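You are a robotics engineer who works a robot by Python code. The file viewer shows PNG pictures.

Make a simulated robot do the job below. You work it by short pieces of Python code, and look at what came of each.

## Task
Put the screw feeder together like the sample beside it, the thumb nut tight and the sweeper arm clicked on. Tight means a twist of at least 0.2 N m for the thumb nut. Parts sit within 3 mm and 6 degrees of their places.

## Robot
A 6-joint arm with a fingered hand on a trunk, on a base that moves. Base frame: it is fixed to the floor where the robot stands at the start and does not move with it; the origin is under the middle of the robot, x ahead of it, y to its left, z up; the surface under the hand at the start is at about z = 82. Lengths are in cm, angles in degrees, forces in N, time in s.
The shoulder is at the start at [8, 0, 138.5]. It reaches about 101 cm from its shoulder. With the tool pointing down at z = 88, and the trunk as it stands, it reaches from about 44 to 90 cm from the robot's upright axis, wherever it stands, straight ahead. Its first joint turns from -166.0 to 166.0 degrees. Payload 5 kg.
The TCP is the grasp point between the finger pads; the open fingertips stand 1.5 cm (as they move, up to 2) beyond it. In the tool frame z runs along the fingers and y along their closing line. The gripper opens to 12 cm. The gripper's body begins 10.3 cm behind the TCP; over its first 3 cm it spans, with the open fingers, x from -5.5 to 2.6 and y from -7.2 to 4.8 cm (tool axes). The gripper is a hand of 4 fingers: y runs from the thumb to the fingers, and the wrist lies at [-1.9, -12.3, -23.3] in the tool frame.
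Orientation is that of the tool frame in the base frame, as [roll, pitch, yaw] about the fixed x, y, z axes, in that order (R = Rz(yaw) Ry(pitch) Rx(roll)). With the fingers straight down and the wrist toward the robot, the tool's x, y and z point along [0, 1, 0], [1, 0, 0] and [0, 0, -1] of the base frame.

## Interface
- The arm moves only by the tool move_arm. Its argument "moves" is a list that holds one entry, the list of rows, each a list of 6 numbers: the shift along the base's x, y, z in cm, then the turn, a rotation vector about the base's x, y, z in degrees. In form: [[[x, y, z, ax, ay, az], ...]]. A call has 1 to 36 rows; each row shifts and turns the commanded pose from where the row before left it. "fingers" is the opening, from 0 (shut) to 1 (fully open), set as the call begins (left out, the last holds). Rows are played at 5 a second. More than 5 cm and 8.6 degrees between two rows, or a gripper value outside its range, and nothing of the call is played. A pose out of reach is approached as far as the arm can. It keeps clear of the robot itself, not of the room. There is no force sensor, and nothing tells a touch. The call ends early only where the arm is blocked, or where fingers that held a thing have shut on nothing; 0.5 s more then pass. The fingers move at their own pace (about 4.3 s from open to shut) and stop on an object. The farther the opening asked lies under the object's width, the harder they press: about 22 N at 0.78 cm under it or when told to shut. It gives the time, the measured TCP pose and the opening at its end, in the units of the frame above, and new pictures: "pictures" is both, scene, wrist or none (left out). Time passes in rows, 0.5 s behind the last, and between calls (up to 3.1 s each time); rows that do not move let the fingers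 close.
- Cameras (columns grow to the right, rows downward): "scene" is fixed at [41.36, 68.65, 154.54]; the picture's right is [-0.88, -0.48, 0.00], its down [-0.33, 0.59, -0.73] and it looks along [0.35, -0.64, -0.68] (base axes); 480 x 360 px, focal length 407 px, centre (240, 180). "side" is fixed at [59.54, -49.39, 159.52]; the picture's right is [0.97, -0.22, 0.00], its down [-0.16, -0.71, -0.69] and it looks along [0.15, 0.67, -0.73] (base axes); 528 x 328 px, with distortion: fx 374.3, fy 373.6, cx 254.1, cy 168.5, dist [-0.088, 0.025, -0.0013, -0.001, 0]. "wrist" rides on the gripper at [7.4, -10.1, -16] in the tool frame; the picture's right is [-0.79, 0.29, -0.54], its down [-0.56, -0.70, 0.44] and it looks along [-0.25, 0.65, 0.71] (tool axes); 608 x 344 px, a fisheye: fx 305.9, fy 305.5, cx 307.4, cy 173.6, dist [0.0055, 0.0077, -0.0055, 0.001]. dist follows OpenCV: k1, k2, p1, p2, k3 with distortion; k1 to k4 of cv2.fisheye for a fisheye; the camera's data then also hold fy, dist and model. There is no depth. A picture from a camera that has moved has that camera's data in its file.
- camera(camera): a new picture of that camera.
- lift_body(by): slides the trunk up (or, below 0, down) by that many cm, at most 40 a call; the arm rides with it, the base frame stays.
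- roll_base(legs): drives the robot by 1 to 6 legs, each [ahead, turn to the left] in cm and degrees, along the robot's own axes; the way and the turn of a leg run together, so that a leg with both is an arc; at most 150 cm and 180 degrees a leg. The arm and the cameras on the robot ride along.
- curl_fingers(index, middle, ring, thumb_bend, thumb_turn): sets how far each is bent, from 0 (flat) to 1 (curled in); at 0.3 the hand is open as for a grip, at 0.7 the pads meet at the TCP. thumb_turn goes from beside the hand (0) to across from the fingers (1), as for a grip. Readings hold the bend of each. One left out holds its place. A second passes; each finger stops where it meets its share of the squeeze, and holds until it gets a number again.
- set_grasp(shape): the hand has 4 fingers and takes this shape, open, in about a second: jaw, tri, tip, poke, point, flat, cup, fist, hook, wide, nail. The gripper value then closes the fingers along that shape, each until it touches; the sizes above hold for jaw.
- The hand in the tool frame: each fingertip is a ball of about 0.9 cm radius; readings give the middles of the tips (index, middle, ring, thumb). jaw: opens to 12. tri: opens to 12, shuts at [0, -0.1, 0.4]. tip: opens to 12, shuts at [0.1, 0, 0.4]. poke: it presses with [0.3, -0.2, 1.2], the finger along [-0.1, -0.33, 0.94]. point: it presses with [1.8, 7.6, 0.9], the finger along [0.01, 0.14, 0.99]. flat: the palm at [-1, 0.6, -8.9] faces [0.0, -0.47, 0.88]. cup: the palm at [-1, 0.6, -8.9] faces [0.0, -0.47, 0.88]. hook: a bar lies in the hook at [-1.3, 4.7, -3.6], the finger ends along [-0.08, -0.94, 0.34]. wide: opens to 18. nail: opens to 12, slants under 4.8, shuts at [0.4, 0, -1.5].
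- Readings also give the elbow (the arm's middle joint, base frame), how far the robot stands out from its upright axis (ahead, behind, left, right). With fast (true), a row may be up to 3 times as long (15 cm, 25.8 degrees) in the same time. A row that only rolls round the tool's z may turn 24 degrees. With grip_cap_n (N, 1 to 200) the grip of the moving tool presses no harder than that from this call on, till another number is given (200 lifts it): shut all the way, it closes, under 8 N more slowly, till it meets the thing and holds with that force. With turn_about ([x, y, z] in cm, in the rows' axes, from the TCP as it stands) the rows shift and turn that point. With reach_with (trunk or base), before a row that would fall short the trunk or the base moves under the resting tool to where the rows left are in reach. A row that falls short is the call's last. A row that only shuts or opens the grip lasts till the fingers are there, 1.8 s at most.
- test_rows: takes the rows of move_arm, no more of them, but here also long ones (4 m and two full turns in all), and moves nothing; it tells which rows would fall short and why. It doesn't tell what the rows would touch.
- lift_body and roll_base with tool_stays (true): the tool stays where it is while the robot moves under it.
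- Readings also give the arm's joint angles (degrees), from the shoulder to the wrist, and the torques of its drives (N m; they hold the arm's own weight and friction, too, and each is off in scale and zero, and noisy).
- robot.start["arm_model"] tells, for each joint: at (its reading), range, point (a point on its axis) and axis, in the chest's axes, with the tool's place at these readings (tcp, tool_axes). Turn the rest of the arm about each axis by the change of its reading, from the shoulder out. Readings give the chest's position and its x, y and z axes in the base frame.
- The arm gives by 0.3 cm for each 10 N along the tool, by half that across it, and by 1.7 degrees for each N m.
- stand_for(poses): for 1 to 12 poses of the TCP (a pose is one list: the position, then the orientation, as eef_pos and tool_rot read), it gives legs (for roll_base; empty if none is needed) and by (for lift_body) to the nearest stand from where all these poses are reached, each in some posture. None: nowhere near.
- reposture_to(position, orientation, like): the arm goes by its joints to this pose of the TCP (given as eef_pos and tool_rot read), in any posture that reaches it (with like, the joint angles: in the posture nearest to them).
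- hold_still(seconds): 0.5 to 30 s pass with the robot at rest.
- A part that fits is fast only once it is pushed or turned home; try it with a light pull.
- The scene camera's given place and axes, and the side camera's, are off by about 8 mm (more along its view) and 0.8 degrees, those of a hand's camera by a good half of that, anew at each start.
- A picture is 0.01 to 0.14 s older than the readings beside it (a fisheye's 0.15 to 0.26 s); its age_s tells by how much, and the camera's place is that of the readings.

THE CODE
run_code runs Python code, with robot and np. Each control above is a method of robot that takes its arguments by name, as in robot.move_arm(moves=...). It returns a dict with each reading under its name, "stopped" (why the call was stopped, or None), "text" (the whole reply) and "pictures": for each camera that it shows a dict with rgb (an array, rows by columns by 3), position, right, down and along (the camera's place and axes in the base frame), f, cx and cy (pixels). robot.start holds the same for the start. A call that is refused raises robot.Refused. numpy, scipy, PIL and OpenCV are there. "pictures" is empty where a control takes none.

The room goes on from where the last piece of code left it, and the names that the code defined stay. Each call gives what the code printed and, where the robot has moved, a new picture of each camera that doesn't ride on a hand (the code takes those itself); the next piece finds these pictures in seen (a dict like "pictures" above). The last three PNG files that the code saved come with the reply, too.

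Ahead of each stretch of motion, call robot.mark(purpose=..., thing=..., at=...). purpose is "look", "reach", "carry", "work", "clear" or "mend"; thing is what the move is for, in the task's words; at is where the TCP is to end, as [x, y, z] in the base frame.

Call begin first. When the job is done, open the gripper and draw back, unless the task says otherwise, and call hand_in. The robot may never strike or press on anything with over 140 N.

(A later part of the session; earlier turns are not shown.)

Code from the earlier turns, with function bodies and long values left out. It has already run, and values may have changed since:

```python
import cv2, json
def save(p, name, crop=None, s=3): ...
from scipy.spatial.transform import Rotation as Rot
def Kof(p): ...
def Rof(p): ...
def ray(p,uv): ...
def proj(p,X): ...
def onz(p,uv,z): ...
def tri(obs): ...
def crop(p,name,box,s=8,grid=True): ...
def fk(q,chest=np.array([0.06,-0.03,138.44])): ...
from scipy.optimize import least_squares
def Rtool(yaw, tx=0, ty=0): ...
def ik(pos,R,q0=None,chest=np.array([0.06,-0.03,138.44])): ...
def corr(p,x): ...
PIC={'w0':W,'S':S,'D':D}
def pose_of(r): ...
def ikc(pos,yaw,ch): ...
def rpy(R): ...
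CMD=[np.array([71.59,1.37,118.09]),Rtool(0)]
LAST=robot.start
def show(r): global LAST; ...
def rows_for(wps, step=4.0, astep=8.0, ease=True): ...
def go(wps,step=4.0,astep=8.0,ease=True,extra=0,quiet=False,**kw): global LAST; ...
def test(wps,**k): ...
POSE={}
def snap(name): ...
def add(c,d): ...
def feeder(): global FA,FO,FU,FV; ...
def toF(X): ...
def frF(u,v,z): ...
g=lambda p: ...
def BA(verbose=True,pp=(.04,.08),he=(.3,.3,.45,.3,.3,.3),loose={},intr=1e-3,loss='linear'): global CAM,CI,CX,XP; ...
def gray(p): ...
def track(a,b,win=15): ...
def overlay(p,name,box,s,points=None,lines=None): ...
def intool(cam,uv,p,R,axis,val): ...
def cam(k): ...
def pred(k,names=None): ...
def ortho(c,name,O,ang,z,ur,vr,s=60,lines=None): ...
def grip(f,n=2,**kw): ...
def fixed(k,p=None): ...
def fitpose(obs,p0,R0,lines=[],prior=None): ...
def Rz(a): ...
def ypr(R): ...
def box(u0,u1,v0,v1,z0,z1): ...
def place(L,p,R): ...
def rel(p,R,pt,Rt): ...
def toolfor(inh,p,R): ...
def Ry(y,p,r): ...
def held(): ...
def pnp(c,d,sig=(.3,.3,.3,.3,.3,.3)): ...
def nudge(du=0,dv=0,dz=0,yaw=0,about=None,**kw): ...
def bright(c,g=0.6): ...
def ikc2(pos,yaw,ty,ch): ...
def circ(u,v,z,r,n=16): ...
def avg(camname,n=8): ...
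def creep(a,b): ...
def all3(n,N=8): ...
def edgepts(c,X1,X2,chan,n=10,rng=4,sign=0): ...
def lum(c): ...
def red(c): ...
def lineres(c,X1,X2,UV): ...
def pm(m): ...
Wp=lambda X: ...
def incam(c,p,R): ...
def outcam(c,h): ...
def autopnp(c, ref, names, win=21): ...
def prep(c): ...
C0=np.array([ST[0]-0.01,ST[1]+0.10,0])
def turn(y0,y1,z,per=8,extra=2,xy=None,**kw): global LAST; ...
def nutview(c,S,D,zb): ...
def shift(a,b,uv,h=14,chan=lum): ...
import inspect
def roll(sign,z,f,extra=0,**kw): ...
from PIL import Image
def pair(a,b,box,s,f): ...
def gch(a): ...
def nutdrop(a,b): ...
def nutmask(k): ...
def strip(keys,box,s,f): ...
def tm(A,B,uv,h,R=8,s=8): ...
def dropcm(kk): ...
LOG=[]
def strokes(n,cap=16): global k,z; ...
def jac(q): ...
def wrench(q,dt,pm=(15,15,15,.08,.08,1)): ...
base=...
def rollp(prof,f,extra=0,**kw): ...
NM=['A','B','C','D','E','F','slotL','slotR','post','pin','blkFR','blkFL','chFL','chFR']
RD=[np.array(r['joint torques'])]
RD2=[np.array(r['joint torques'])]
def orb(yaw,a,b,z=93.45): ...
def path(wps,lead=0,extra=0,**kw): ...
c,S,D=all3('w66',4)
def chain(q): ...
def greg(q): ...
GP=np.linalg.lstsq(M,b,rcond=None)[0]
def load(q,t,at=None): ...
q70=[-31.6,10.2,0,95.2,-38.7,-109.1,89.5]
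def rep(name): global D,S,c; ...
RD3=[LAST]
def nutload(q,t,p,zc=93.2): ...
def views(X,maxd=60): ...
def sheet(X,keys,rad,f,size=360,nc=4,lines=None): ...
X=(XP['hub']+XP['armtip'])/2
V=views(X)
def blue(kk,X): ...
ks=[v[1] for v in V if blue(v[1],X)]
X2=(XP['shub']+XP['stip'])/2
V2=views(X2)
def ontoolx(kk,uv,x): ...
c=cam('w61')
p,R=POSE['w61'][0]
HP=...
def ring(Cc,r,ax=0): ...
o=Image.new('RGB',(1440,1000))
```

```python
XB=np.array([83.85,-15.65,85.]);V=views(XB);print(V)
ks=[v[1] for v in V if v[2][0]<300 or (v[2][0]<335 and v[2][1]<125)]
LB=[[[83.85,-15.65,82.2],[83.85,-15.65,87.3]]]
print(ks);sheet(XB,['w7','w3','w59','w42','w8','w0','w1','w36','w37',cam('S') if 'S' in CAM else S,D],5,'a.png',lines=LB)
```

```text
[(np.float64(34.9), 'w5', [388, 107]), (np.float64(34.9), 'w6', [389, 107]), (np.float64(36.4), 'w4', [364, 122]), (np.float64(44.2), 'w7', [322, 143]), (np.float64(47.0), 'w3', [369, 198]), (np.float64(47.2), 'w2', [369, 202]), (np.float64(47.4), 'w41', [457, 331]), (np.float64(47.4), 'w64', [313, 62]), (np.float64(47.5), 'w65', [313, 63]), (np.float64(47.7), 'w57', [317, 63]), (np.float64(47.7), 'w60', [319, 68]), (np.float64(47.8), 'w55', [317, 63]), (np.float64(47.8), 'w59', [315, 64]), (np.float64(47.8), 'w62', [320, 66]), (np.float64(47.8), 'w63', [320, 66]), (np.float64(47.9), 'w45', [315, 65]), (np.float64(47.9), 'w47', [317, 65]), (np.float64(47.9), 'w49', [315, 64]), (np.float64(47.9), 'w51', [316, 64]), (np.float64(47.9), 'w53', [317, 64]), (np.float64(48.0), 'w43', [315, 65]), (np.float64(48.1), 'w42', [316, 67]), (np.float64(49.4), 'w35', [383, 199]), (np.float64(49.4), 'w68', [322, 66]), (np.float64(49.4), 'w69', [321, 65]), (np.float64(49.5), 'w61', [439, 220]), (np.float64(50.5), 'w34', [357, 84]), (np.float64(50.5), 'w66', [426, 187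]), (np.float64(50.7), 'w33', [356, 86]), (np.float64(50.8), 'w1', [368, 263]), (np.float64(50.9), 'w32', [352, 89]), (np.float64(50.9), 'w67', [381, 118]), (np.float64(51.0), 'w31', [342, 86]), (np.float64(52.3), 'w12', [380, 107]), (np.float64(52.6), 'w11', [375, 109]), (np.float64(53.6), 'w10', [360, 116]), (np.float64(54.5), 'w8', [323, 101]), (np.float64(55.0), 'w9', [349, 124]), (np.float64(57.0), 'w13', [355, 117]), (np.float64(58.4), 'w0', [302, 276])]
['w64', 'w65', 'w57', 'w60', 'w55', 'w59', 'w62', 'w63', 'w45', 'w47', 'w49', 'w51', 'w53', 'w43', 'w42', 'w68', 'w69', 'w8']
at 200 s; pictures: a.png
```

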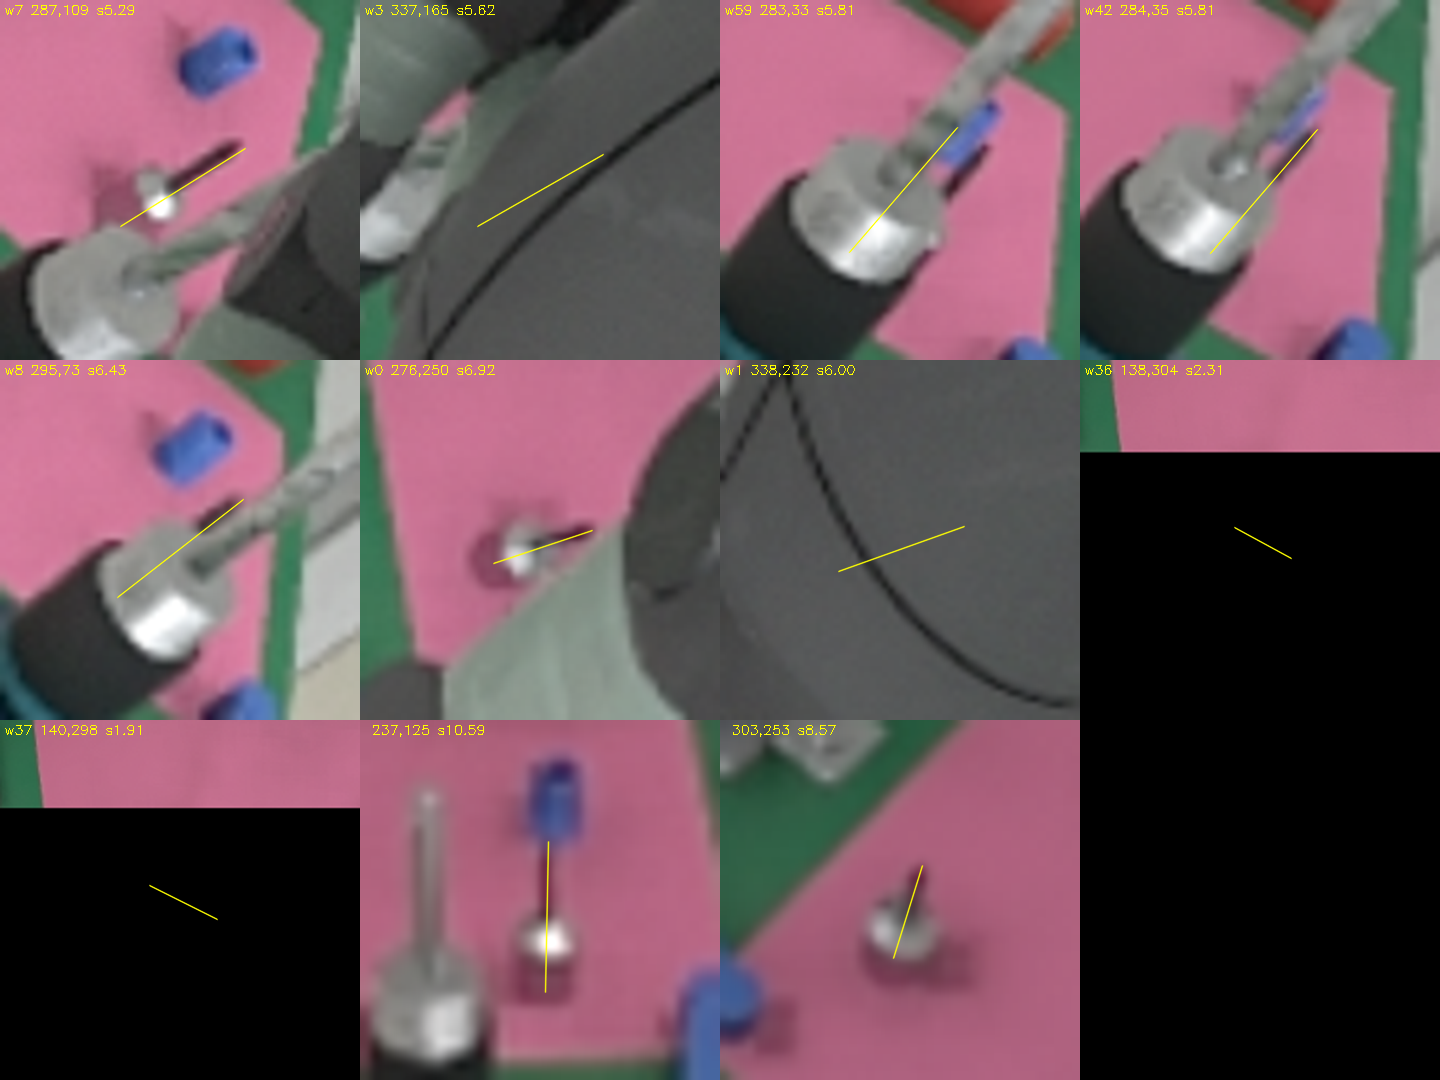

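```python
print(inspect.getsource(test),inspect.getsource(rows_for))
AY=114.3;AS=np.array([np.cos(np.radians(AY)),np.sin(np.radians(AY)),0]);AT=np.array([AS[1],-AS[0],0])
RG=Rtool(AY-90,-4,-2.4);print(RG)
G=np.r_[(XP['hub']+1.25*AS)[:2],83.55]
wps=[(np.array([69.5,12.9,96.0]),Rtool(-72)),(np.array([70.0,9,98.3]),Rtool(-55)),(np.array([72.3,-3,98.0]),Rtool(-15,-2,-1)),(np.array([76.8,-13.3,92.5]),Rtool(18,-4,-2.4)),(G+[0,0,4.0]-0.9*AT,RG)]
print(G);test([orb(-76,1.0,3.1),orb(-76,0,.4)]+wps+[(G,RG)])
```

```text
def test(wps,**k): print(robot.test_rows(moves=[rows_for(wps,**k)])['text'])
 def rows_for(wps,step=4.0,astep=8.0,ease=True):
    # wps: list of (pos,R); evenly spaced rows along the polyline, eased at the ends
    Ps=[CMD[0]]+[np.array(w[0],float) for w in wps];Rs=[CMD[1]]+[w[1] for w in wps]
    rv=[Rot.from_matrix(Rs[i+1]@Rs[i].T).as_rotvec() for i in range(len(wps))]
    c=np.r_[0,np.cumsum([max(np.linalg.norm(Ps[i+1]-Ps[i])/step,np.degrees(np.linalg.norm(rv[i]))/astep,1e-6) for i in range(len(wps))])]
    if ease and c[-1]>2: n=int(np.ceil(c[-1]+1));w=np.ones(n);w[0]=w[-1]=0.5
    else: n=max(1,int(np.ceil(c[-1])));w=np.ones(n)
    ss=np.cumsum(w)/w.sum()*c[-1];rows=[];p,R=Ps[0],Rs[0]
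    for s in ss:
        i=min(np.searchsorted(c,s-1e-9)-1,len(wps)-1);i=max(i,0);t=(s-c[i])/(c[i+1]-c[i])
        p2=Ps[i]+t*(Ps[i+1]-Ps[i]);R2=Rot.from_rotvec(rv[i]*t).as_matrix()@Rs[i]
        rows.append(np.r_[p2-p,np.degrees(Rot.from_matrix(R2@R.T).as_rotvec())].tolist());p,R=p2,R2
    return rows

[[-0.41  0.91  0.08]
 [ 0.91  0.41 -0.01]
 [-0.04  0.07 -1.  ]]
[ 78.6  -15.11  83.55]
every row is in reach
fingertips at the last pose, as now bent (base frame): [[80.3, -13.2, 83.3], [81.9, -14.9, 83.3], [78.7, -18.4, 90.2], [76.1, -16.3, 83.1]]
at 200 s; pictures: scene, side
```

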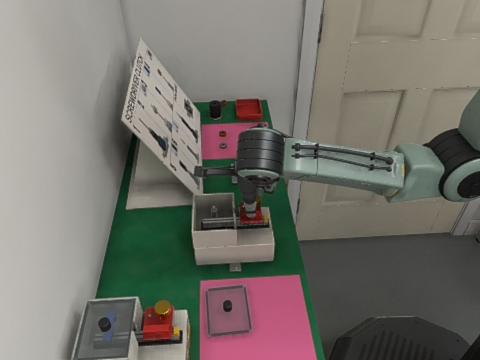

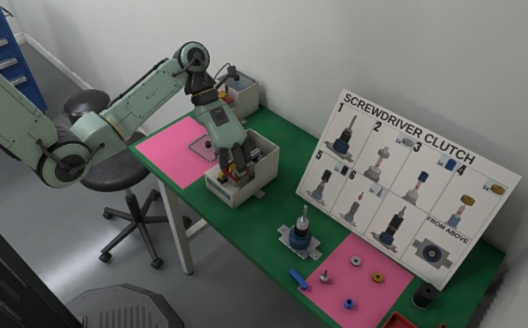

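```python
robot.mark(purpose='work',thing='thumb nut',at=orb(-76,1.0,3.0)[0].tolist())
r=path([orb(-73,1.0,3.05),orb(-76,1.0,3.0)])
print(nutload(r['joint angles'],r['joint torques'],r['eef_pos']));rep('w70')
if not r['stopped']:
    robot.mark(purpose='clear',thing='thumb nut',at=orb(-76,0,.1,96)[0].tolist())
    r=path([orb(-76,.8,2.4),orb(-76,.45,1.6),orb(-76,.15,.9),orb(-76,0,.35),orb(-76,0,.15,94.2),orb(-74,0,.1,96)])
    c,S,D=all3('w71');nutview(c,S,D,91.1)
```

```text
t 200.6 stop None pos [69.46 13.98 93.6 ] d [ 1.68 -1.42  0.15] drot [-0.65 -0.68  1.  ] w 3.53
  q [-34.1, 12.6, 0.0, 91.9, -39.4, -112.4, 96.4] tq [-19.52, 8.8, 0.34, 5.35, 8.27, -6.66, -1.24] bend [0.62, 0.56, 0.95, 0.58, 1.0] 
  tips [[1.1, 2.19, 0.41], [-1.2, 3.03, 0.55], [-3.32, -0.79, -6.48], [-0.04, -2.69, 0.31]] chest [17.75, -0.56, 151.02]
(array([-38.49,  31.77,   0.4 ,  -0.28]), np.float64(0.1), array([1.03, 1.03, 1.  , 0.98, 0.99, 1.  ]))
W [-39.21  32.11   0.67  -0.04  -0.05  -0.74] F tool [-29.56 -41.15  -1.51] dir 35.6884710473598 Mz about nut -0.18880364333434785 
 nut [-0.43  1.25  0.51] angles [(np.float64(58.0), np.float64(1.8)), (np.float64(-23.0), np.float64(1.94)), (np.float64(174.0), np.float64(3.96))]
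t 202.3 stop None pos [69.39 12.83 96.02] d [-0.06 -0.    0.02] drot [ 0.03 -0.1   0.2 ] w 2.84
  q [-31.5, 12.4, 0.0, 96.5, -39.5, -114.1, 90.5] tq [0.64, 17.36, 0.36, 7.74, -1.27, -0.14, 0.06] bend [0.6, 0.71, 0.95, 0.59, 1.0] 
  tips [[0.94, 2.38, 0.48], [-1.13, 1.04, -0.1], [-3.32, -0.79, -6.48], [-0.04, -2.69, 0.31]] chest [16.97, 0.01, 150.92]
at 202 s; pictures: scene, side, a.png, b.png, c.png
```

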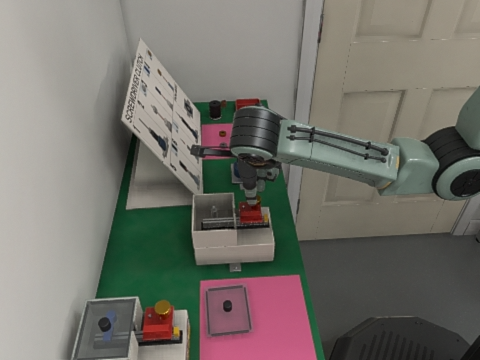

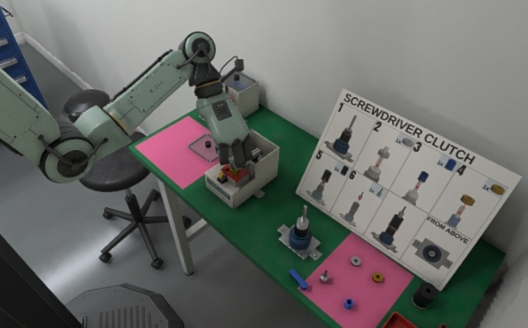

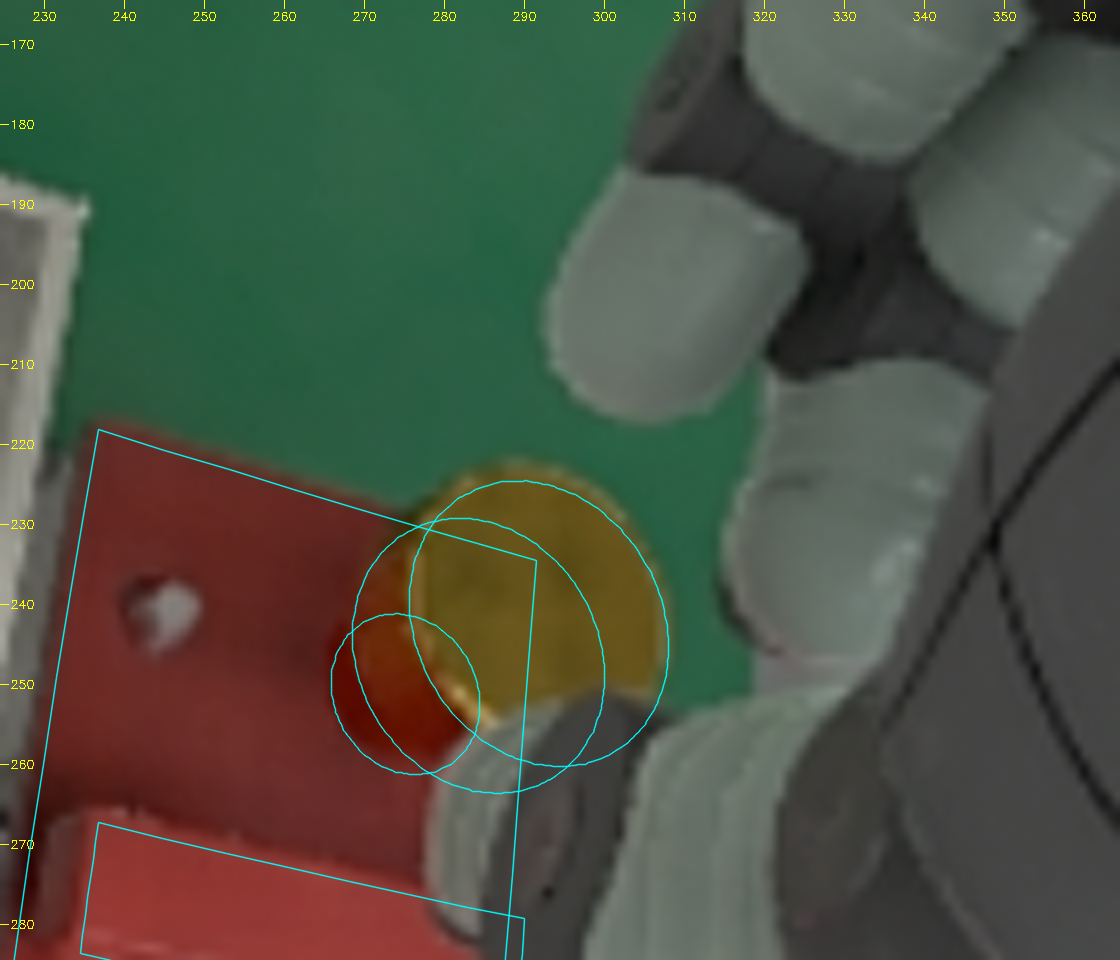

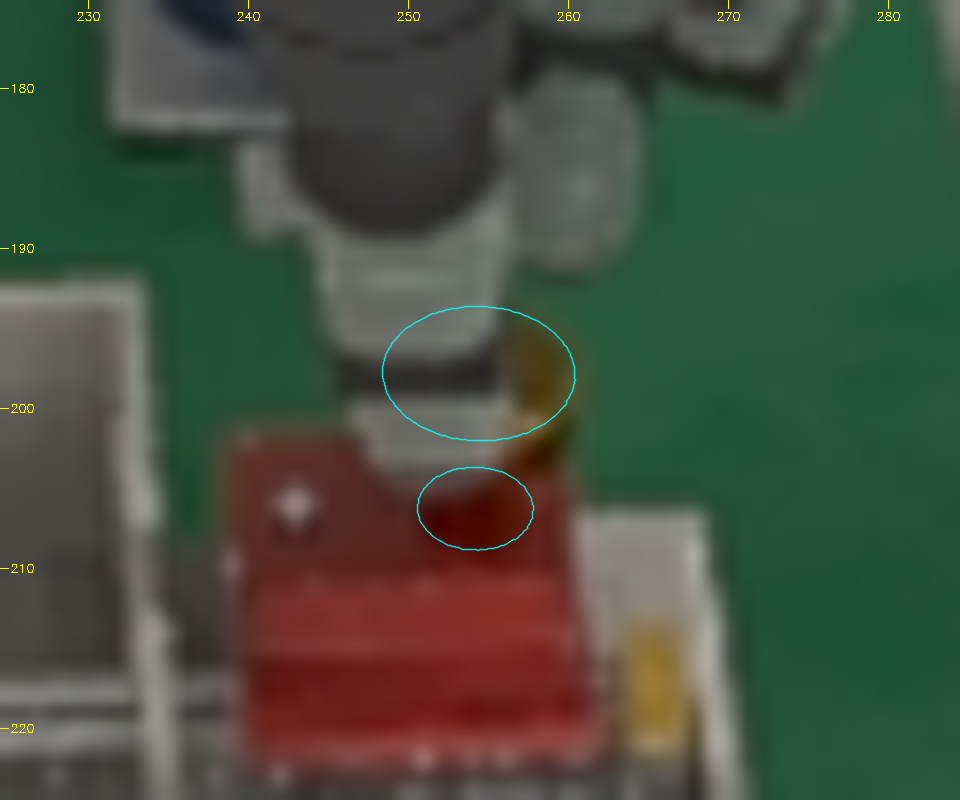

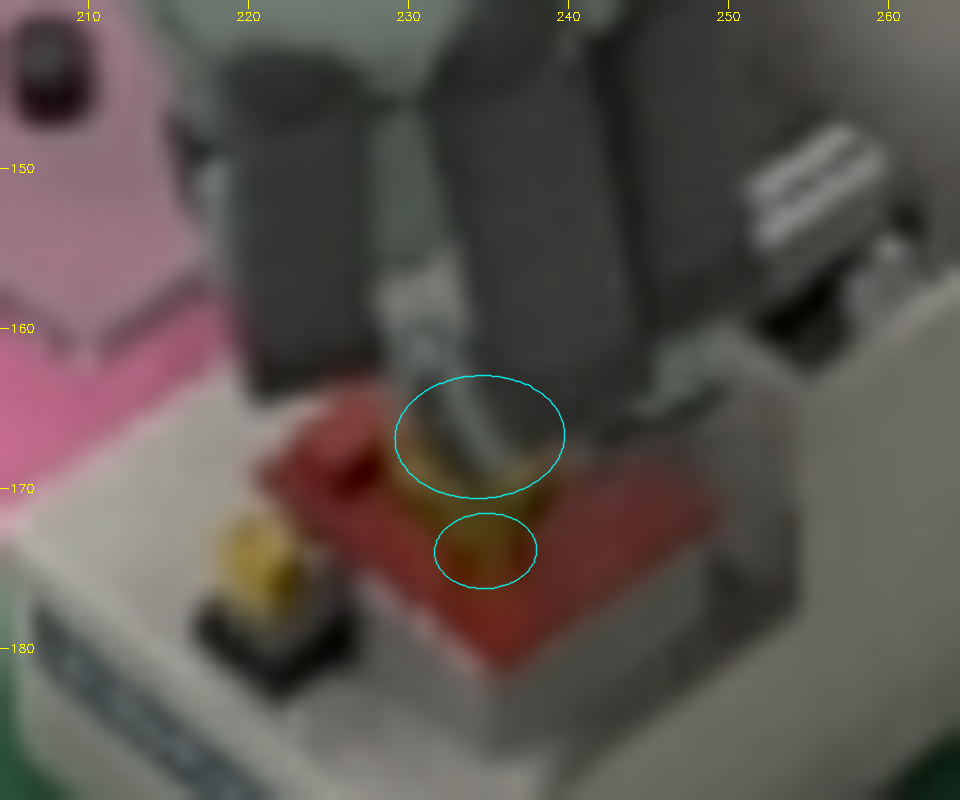

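```python
robot.mark(purpose='reach',thing='sweeper arm',at=G.tolist())
r=go(wps[1:],step=4.2,astep=8.4,extra=2,fingers=0.21,grip_cap_n=12)
c,S,D=all3('w72')
def cyl(r,z,cx=0): t=np.linspace(0,2*np.pi,33);return np.c_[cx+r*np.cos(t),r*np.sin(t),0*t+z]
def rect(x0,x1,w,z): return np.array([[x0,-w,z],[x1,-w,z],[x1,w,z],[x0,w,z],[x0,-w,z]])
ARM=[cyl(.8,0),cyl(.8,-1.4),rect(.5,4.55,.6,0),rect(.5,4.55,.6,-.6)]
Ra=Rz(AY)@Rot.from_euler('y',2.4,degrees=True).as_matrix();pa=XP['hub'].copy()
overlay(bright(c,.8),'a.png',(215,170,355,290),9,None,place(ARM,pa,Ra));crop(bright(c,.7),'b.png',(225,195,325,275),13)
Image.fromarray(np.clip(c['rgb'],0,255).astype(np.uint8)).resize((1216,688),Image.BICUBIC).save('c.png')
```

```text
t 206.0 stop None pos [ 77.77 -15.61  87.62] d [-0.01 -0.13  0.07] drot [ 0.04 -0.09  0.2 ] w 2.54
  q [28.7, 11.8, 0.0, 81.6, 33.2, -68.0, -59.8] tq [0.37, 18.25, 0.64, 8.27, 0.96, 0.47, 0.1] bend [0.62, 0.61, 0.95, 0.61, 1.0] 
  tips [[1.23, 2.18, 0.56], [-1.17, 2.23, 0.47], [-3.33, -0.78, -6.6], [-0.01, -2.28, 0.21]] chest [17.0, -0.04, 150.91]
at 206 s; pictures: scene, side, a.png, b.png, c.png
```

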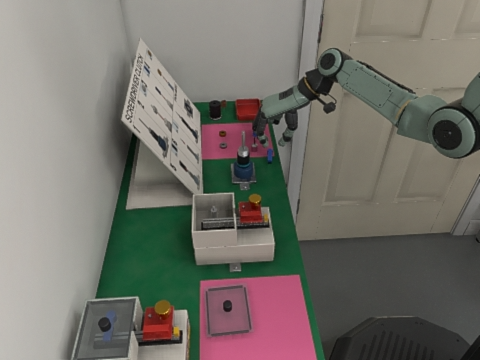

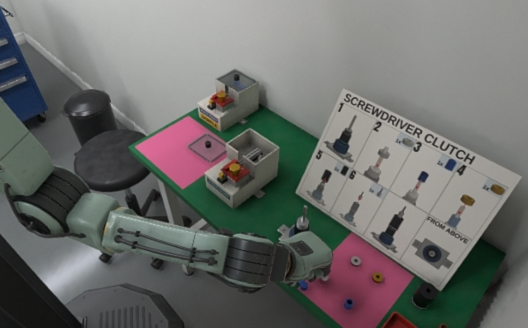

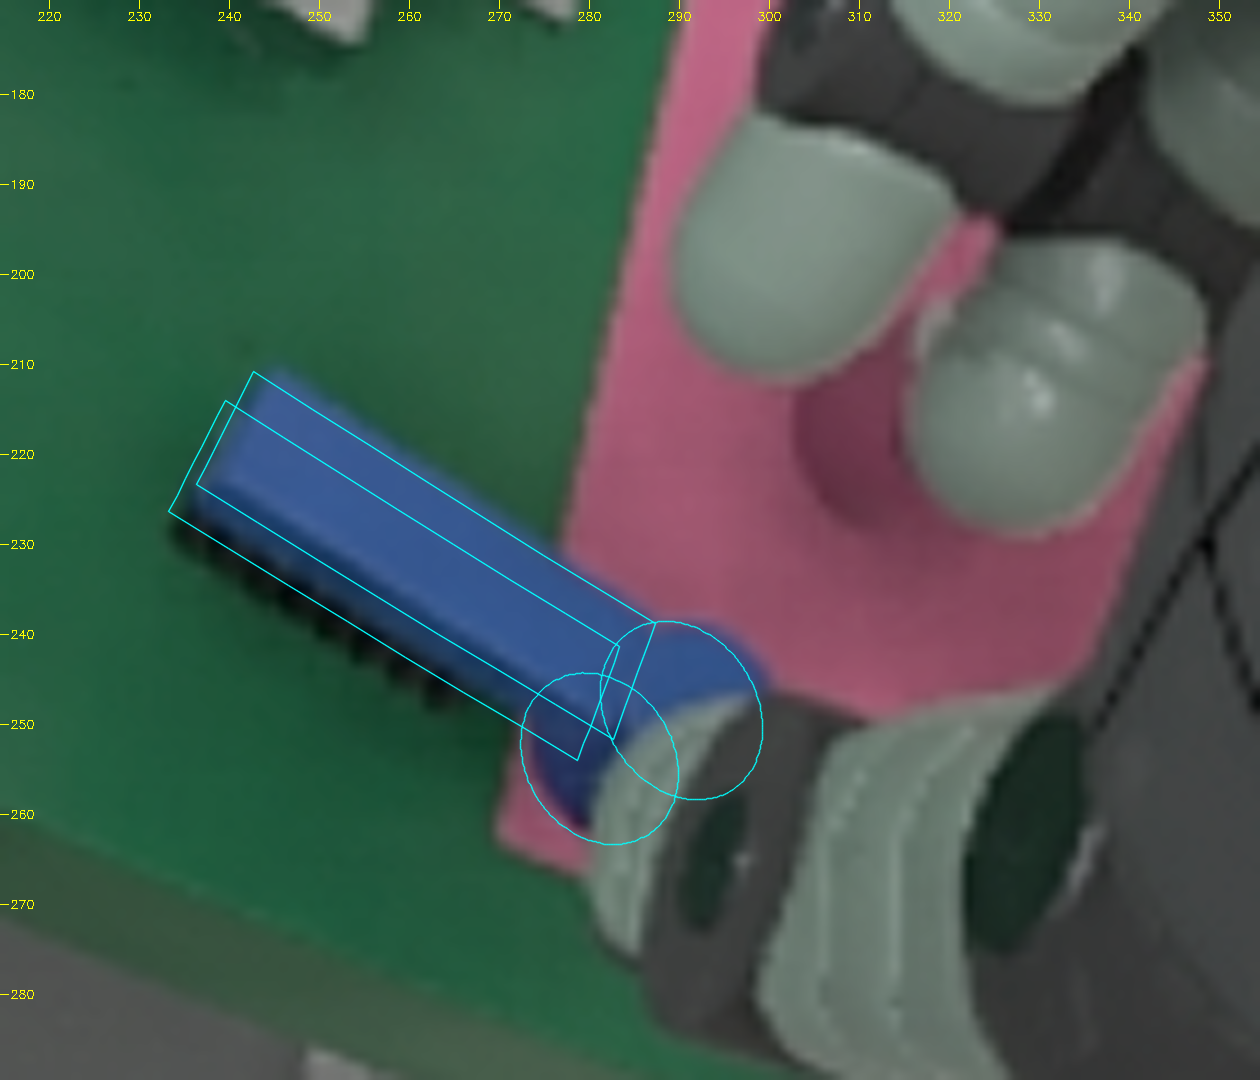

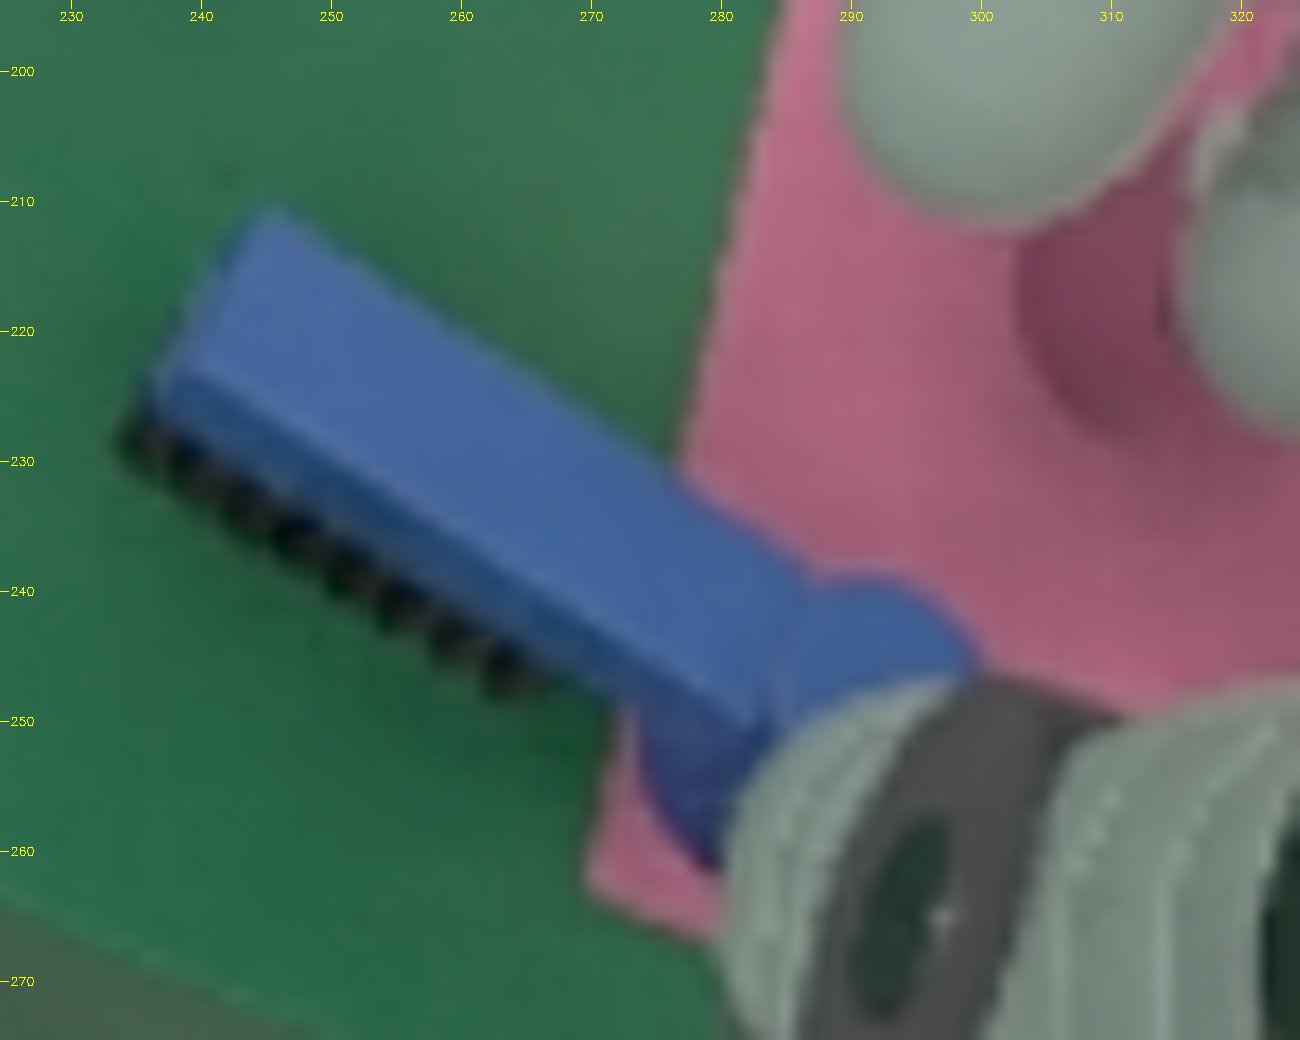

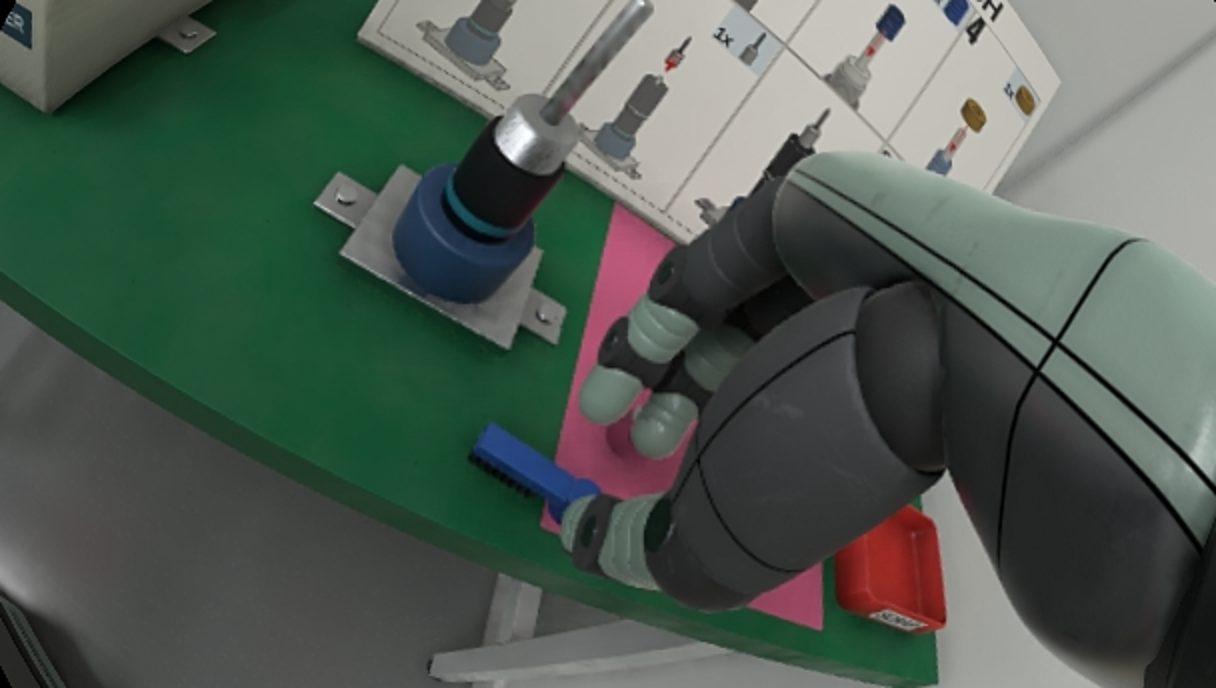

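```python
def fitarm(c,pts,circs,p0,R0,prior,L0=4.5,sL=.15,lines=[]):
    def f(x):
        R=Rot.from_rotvec(x[3:6]).as_matrix()@R0;p=p0+x[:3];L=L0+x[6];r=[]
        for X,uv in pts: X=np.array([L if X[0]=='L' else X[0],X[1],X[2]],float);r.append((proj(c,R@X+p)-uv)/.5)
        for (rad,zz),uv in circs:
            t=np.linspace(0,2*np.pi,721);U=proj(c,np.c_[rad*np.cos(t),rad*np.sin(t),0*t+zz]@R.T+p);m=U.mean(0);d=np.linalg.norm(U-uv,axis=1);i=d.argmin()
            tg=U[(i+1)%720]-U[i-1];n=np.array([tg[1],-tg[0]])/np.linalg.norm(tg);r.append([(np.array(uv)-U[i])@n/.5])
        for (y,zz),uv in lines:
            d=ray(c,uv);n=np.cross(R@[0,y,zz]+p-c['position'],R@[4,y,zz]+p-c['position']);r.append([d@n/np.linalg.norm(n)*c['f']/.5])
        r.append(x/np.r_[prior,sL]);return np.concatenate(r)
    s=least_squares(f,np.zeros(7));print('res',np.round(s.fun,1),'L',L0+s.x[6])
    return p0+s.x[:3],Rot.from_rotvec(s.x[3:6]).as_matrix()@R0,L0+s.x[6]
pa,Ra,AL=fitarm(c,[(('L',-.6,0),(245.3,210.3)),(('L',.6,0),(238.8,222.8)),(('L',.6,-.6),(236.2,225.8)),((.53,.6,0),(282.8,250.6)),((.53,-.6,0),(287.3,238.8))],
  [((.8,0),(291,238.8)),((.8,0),(296,240.6)),((.8,0),(300,245.5)),((.8,-1.4),(273.5,252)),((.8,-1.4),(275.5,257.5)),((.8,-1.4),(279,261.5))],np.r_[pa[:2],83.6],Ra,[.3,.3,.05,.02,.02,.1])
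print(pa,ypr(Ra));ARM=[cyl(.8,0),cyl(.8,-1.4),rect(.53,AL,.6,0),rect(.53,AL,.6,-.6)]
AY=ypr(Ra)[0];AS=np.array([np.cos(np.radians(AY)),np.sin(np.radians(AY)),0]);AT=np.array([AS[1],-AS[0],0])
RG=Rtool(AY-90,-4,-2.4);G=np.r_[(pa+1.2*AS-0.0*AT-(pose_of(LAST)[0]-CMD[0]))[:2],83.53];print(G)
robot.mark(purpose='reach',thing='sweeper arm',at=G.tolist())
r=go([(G+[0,0,2.0]-.15*AT,RG),(G,RG)],step=1.2,extra=2)
c,S,D=all3('w73');overlay(bright(c,.8),'a.png',(225,160,365,280),9,None,place(ARM,pa,Ra));crop(bright(S,.8),'b.png',(240,120,300,175),16)
```

```text
res [ 0.3  0.5  0.1 -0.1 -0.7 -0.1  0.7  0.5  1.7 -1.1  1.  -0.4 -1.3  0.1
  0.8  0.1  0.3 -0.1 -0.1 -0.5 -0.4 -0.3 -0.4] L 4.441790341479329
[ 79.2  -16.28  83.6 ] [112.84   3.09  -0.25]
[ 78.74 -15.05  83.53]
t 207.5 stop None pos [ 78.73 -15.3   83.79] d [-0.01 -0.25  0.26] drot [-0.16 -0.39  0.17] w 2.54
  q [27.4, 12.9, 0.0, 73.4, 34.0, -60.3, -61.7] tq [0.6, 17.21, 0.51, 7.91, 0.44, 0.61, 0.09] bend [0.62, 0.62, 0.95, 0.61, 1.0] 
  tips [[1.23, 2.18, 0.56], [-1.2, 2.19, 0.48], [-3.33, -0.78, -6.6], [-0.01, -2.28, 0.21]] chest [16.92, -0.01, 150.92]
at 207 s; pictures: scene, side, a.png, b.png
```

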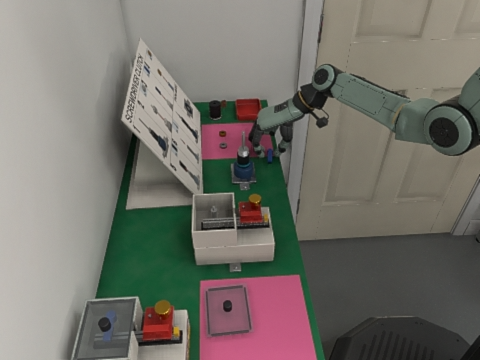

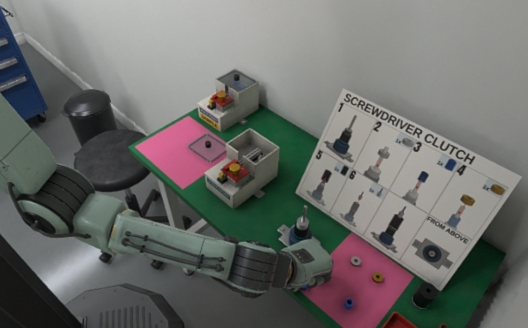

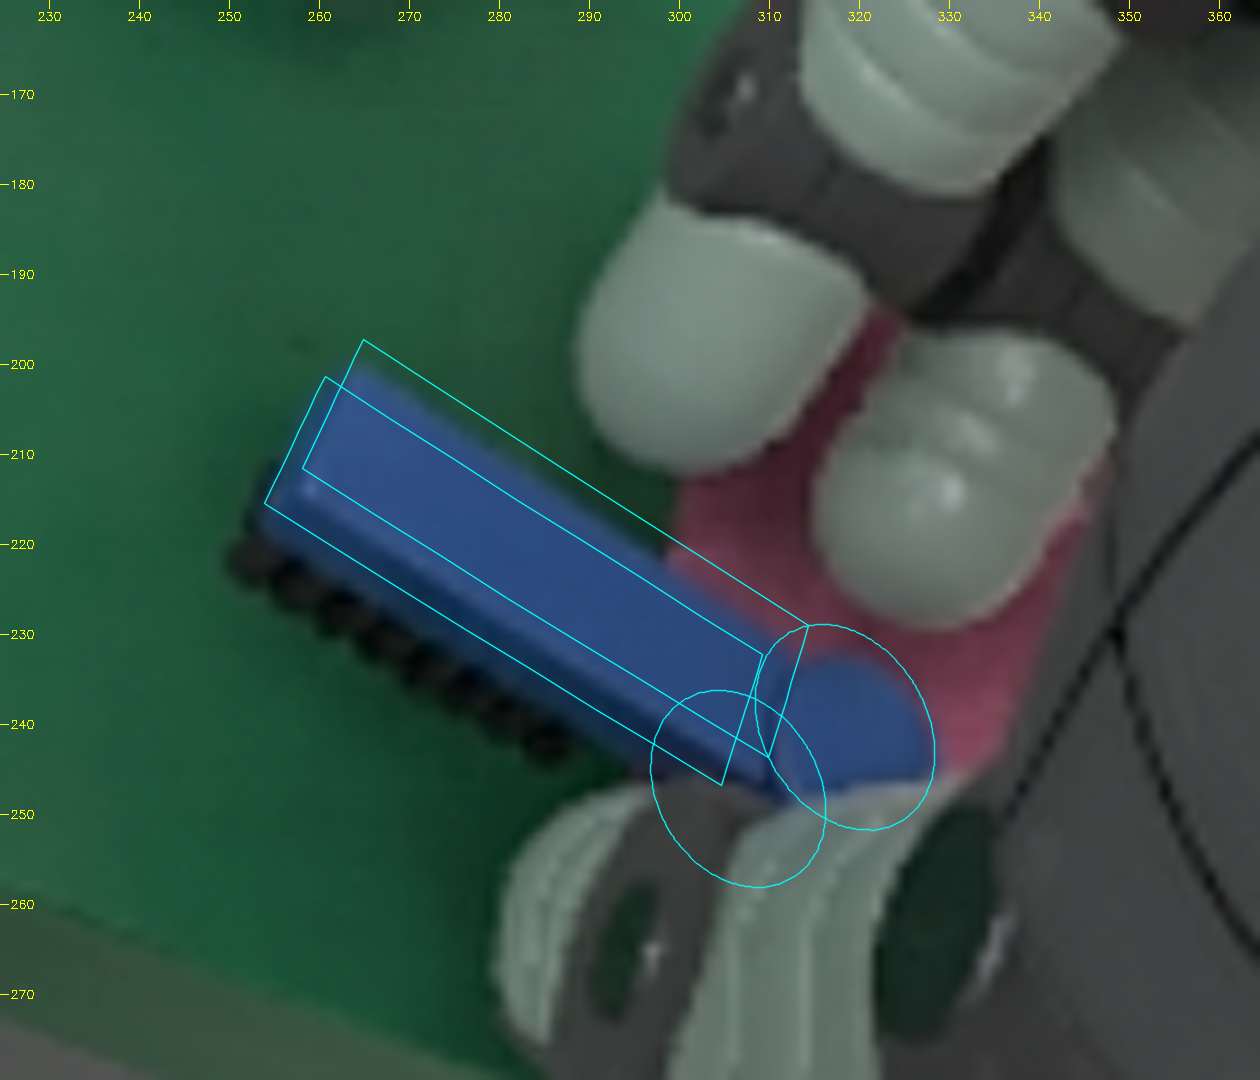

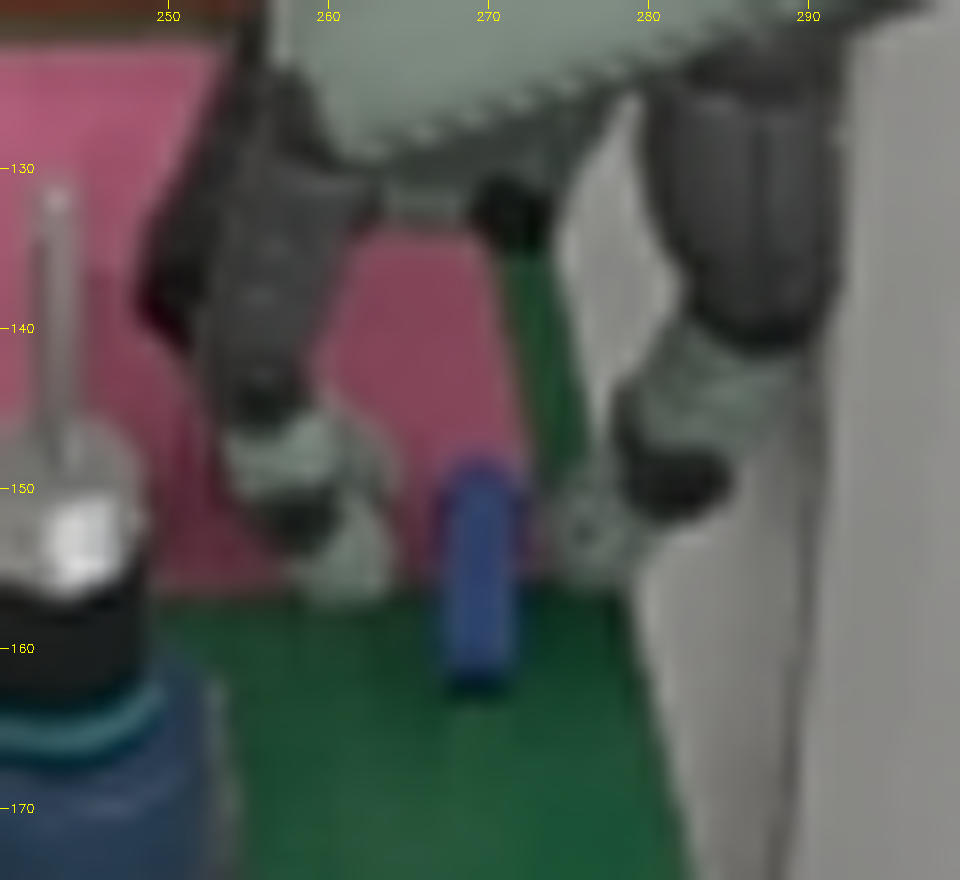

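```python
print(load(LAST['joint angles'],LAST['joint torques']))
r=grip(0.0,n=2,grip_cap_n=12)
c,S,D=all3('w74');overlay(bright(c,.8),'a.png',(225,160,365,280),9,None,place(ARM,pa,Ra));crop(bright(S,.8),'b.png',(240,120,300,175),16)
print(load(LAST['joint angles'],LAST['joint torques']))
```

```text
(array([ 1.95, -1.98, -3.09,  0.02, -0.07,  0.1 ]), array([ 0.83, -0.29,  0.  , -0.39, -0.34,  0.62, -0.22]))
t 209.4 stop None pos [ 78.73 -15.15  83.74] d [-0.01 -0.1   0.21] drot [-0.18 -0.08  0.06] w 0.77
  q [27.4, 13.1, 0.0, 73.2, 33.7, -60.4, -61.4] tq [-0.23, 16.11, 0.74, 7.81, 0.8, 0.39, 0.1] bend [0.69, 0.68, 1.0, 0.66, 1.0] 
  tips [[1.22, 1.0, 0.5], [-1.2, 1.23, 0.59], [-3.25, -0.66, -7.4], [-0.03, -1.63, 0.26]] chest [16.96, -0.04, 150.91]
(array([ 1.54, -0.31, -3.23,  0.01, -0.12,  0.15]), array([-0.  , -1.5 ,  0.  , -0.52,  0.  ,  0.37, -0.2 ]))
at 209 s; pictures: scene, side, a.png, b.png
```

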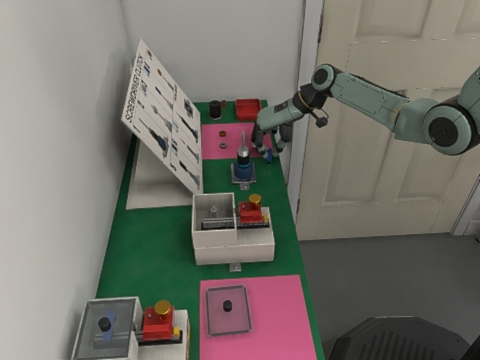

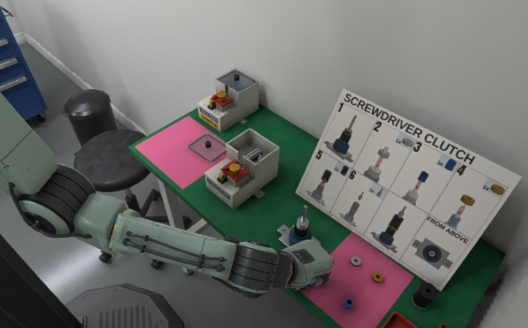

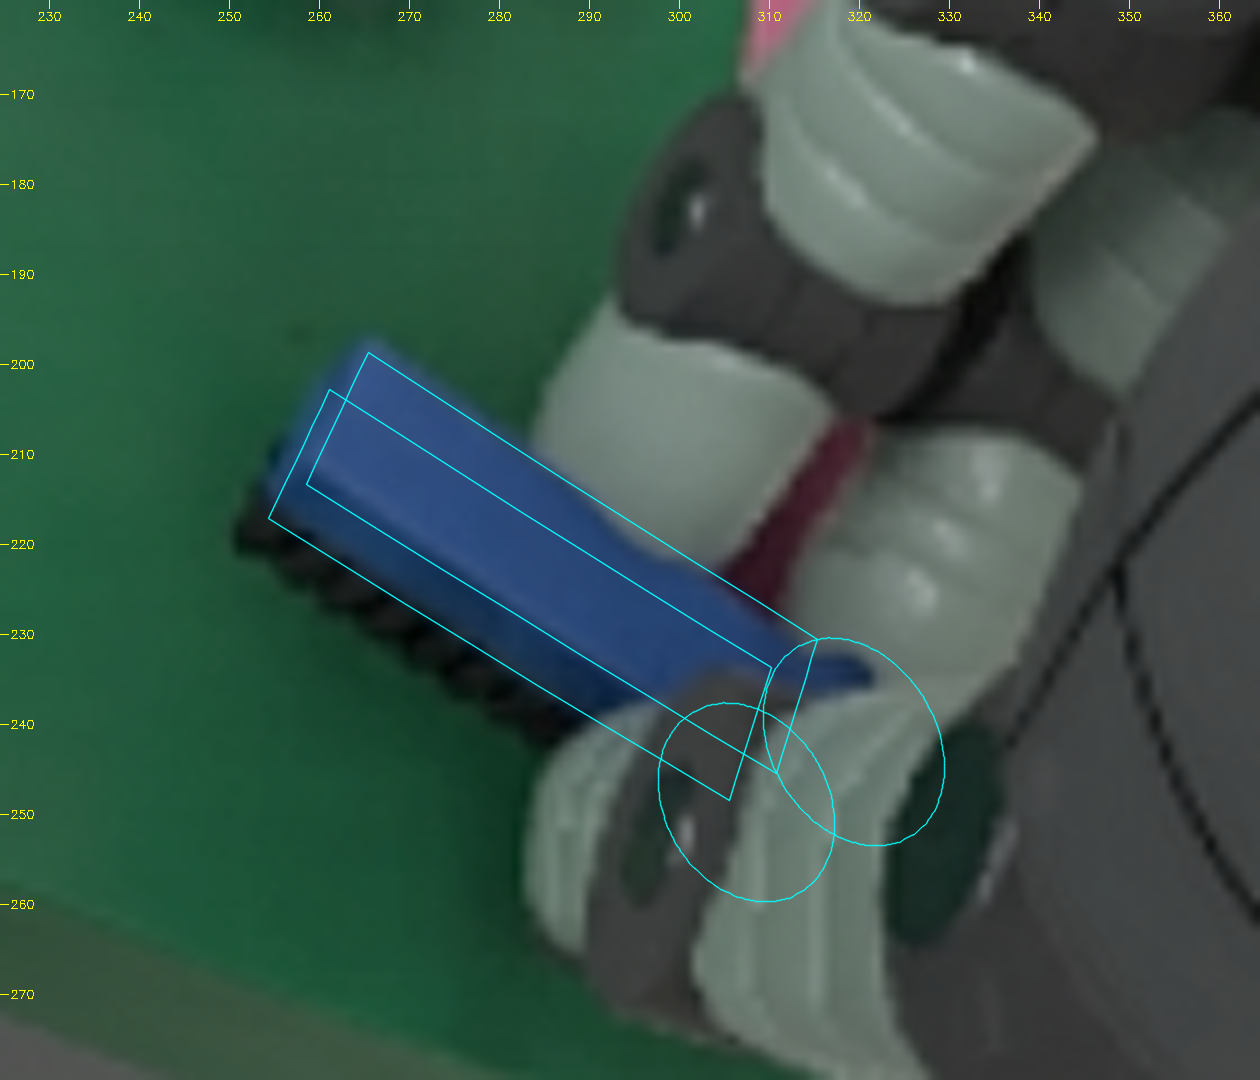

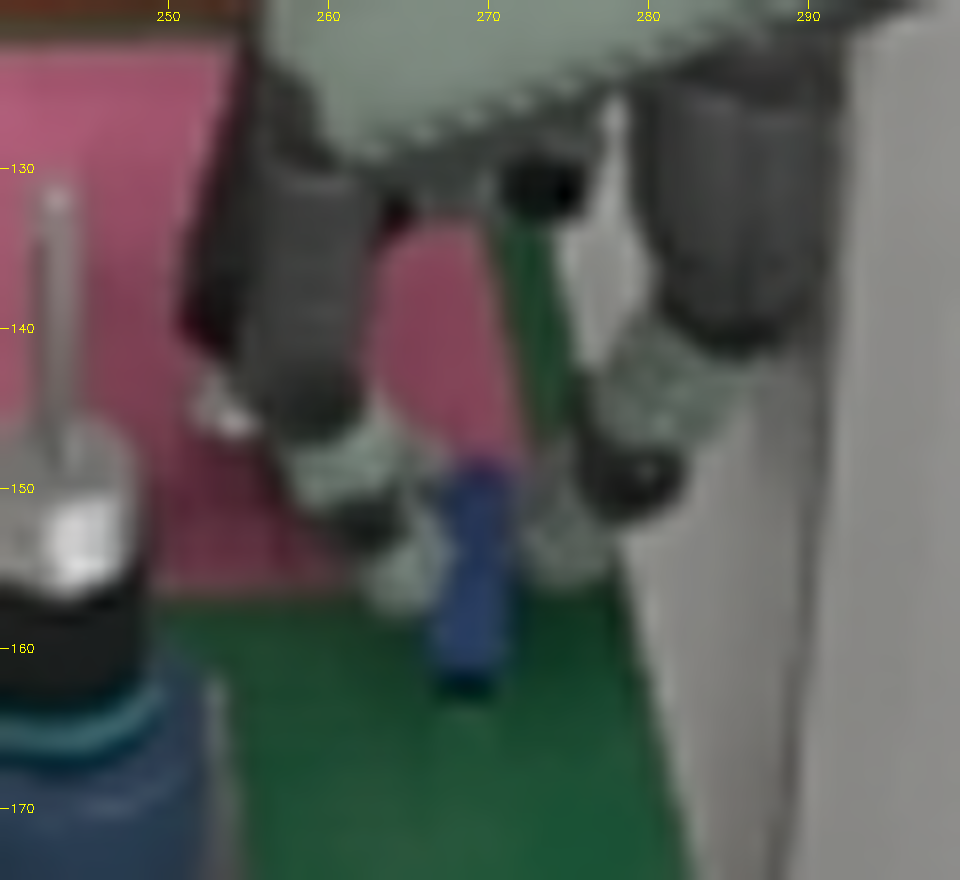

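```python
PT=(XP['post']+XP['spacer'])/2;RA_T=Rz(FA+90) if FA>3 else Rz(np.degrees(FA)+90);print(PT,ypr(RA_T))
pa2,Ra2,_=fitarm(c,[(('L',-.6,0),(266,196.6)),(('L',.6,0),(259.2,210.5)),(('L',.6,-.6),(254.5,214.5))],[],pa,Ra,[.3,.3,.05,.03,.02,.1],AL,.001,[((.6,0),(292,233)),((-.6,0),(310,228.5)),((.6,-.6),(288,238))])
print(pa2,ypr(Ra2));inh=rel(pa2,Ra2,*pose_of(LAST));print(inh)
pT,RT=toolfor(inh,np.r_[PT[:2],95.0],RA_T);print(pT,ypr(RT))
p0=CMD[0].copy()
wps=[(p0+[0,0,5]-.8*AT,RG),(np.array([75.3,-11.5,94.5]),RG),(np.array([74,-4,98]),RG),(np.array([75.6,12.5,97.8]),RT),(pT+[0,-.3,1.8],RT),(pT,RT)]
robot.mark(purpose='carry',thing='sweeper arm',at=(pT-[0,0,3.05]).tolist())
CMD[0]=p0+[0,0,1.6];rows=[[0,0,.7,0,0,0],[0,0,.9,0,0,0]]+rows_for(wps,3.6,8)+[[0.]*6]*2;CMD[0]=p0
t=robot.test_rows(moves=[rows]);print(t['text'])
if 'every row is in reach' in t['text']:
    r=robot.move_arm(moves=[rows]);CMD[0],CMD[1]=pT.copy(),RT;show(r)
    c,S,D=all3('w75');ph,Rh=held()
    overlay(bright(c,.8),'a.png',(170,130,400,344),5,{n_:proj(c,XP[n_]) for n_ in NM+['chBL','chBR']},place(ARM,ph,Rh))
    overlay(bright(S,.8),'b.png',(185,175,245,235),16,{'p':proj(S,XP['post'])},place(ARM,ph,Rh));overlay(bright(D,.8),'c.png',(225,120,285,180),16,{'p':proj(D,XP['post'])},place(ARM,ph,Rh))
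```

```text
[77.06 17.23 91.06] [122.59   0.     0.  ]
res [ 0.7  0.3 -0.7 -0.  -0.  -0.1  1.1 -0.9 -0.5 -0.4 -0.  -0.1  0.1  0.8
 -0.6  0. ] L 4.441790822338044
[ 79.09 -16.28  83.59] [109.66   2.53   0.53]
(array([-1.18, -0.12,  0.2 ]), array([[ 1.  ,  0.06, -0.  ],
       [ 0.06, -1.  ,  0.08],
       [ 0.  , -0.08, -1.  ]]))
[76.46 18.25 95.2 ] [125.83   0.1  175.32]
every row is in reach
fingertips at the last pose, as now bent (base frame): [[76.6, 19.7, 94.9], [78.2, 17.9, 94.9], [77.3, 14.7, 102.6], [75.2, 17.2, 94.8]]
t 213.3 stop None pos [76.35 18.28 95.32] d [-0.11  0.03  0.12] drot [ 0.36 -0.14  0.27] w 0.78
  q [-11.4, 6.3, 0.0, 101.1, 17.4, -69.1, -25.4] tq [-0.22, 14.66, 1.08, 9.41, 0.51, 1.18, 0.07] bend [0.69, 0.68, 1.0, 0.66, 1.0] 
  tips [[1.22, 1.0, 0.5], [-1.14, 1.16, 0.5], [-3.37, -0.44, -7.82], [-0.03, -1.63, 0.26]] chest [17.01, -0.0, 150.91]
at 213 s; pictures: scene, side, a.png, b.png, c.png
```

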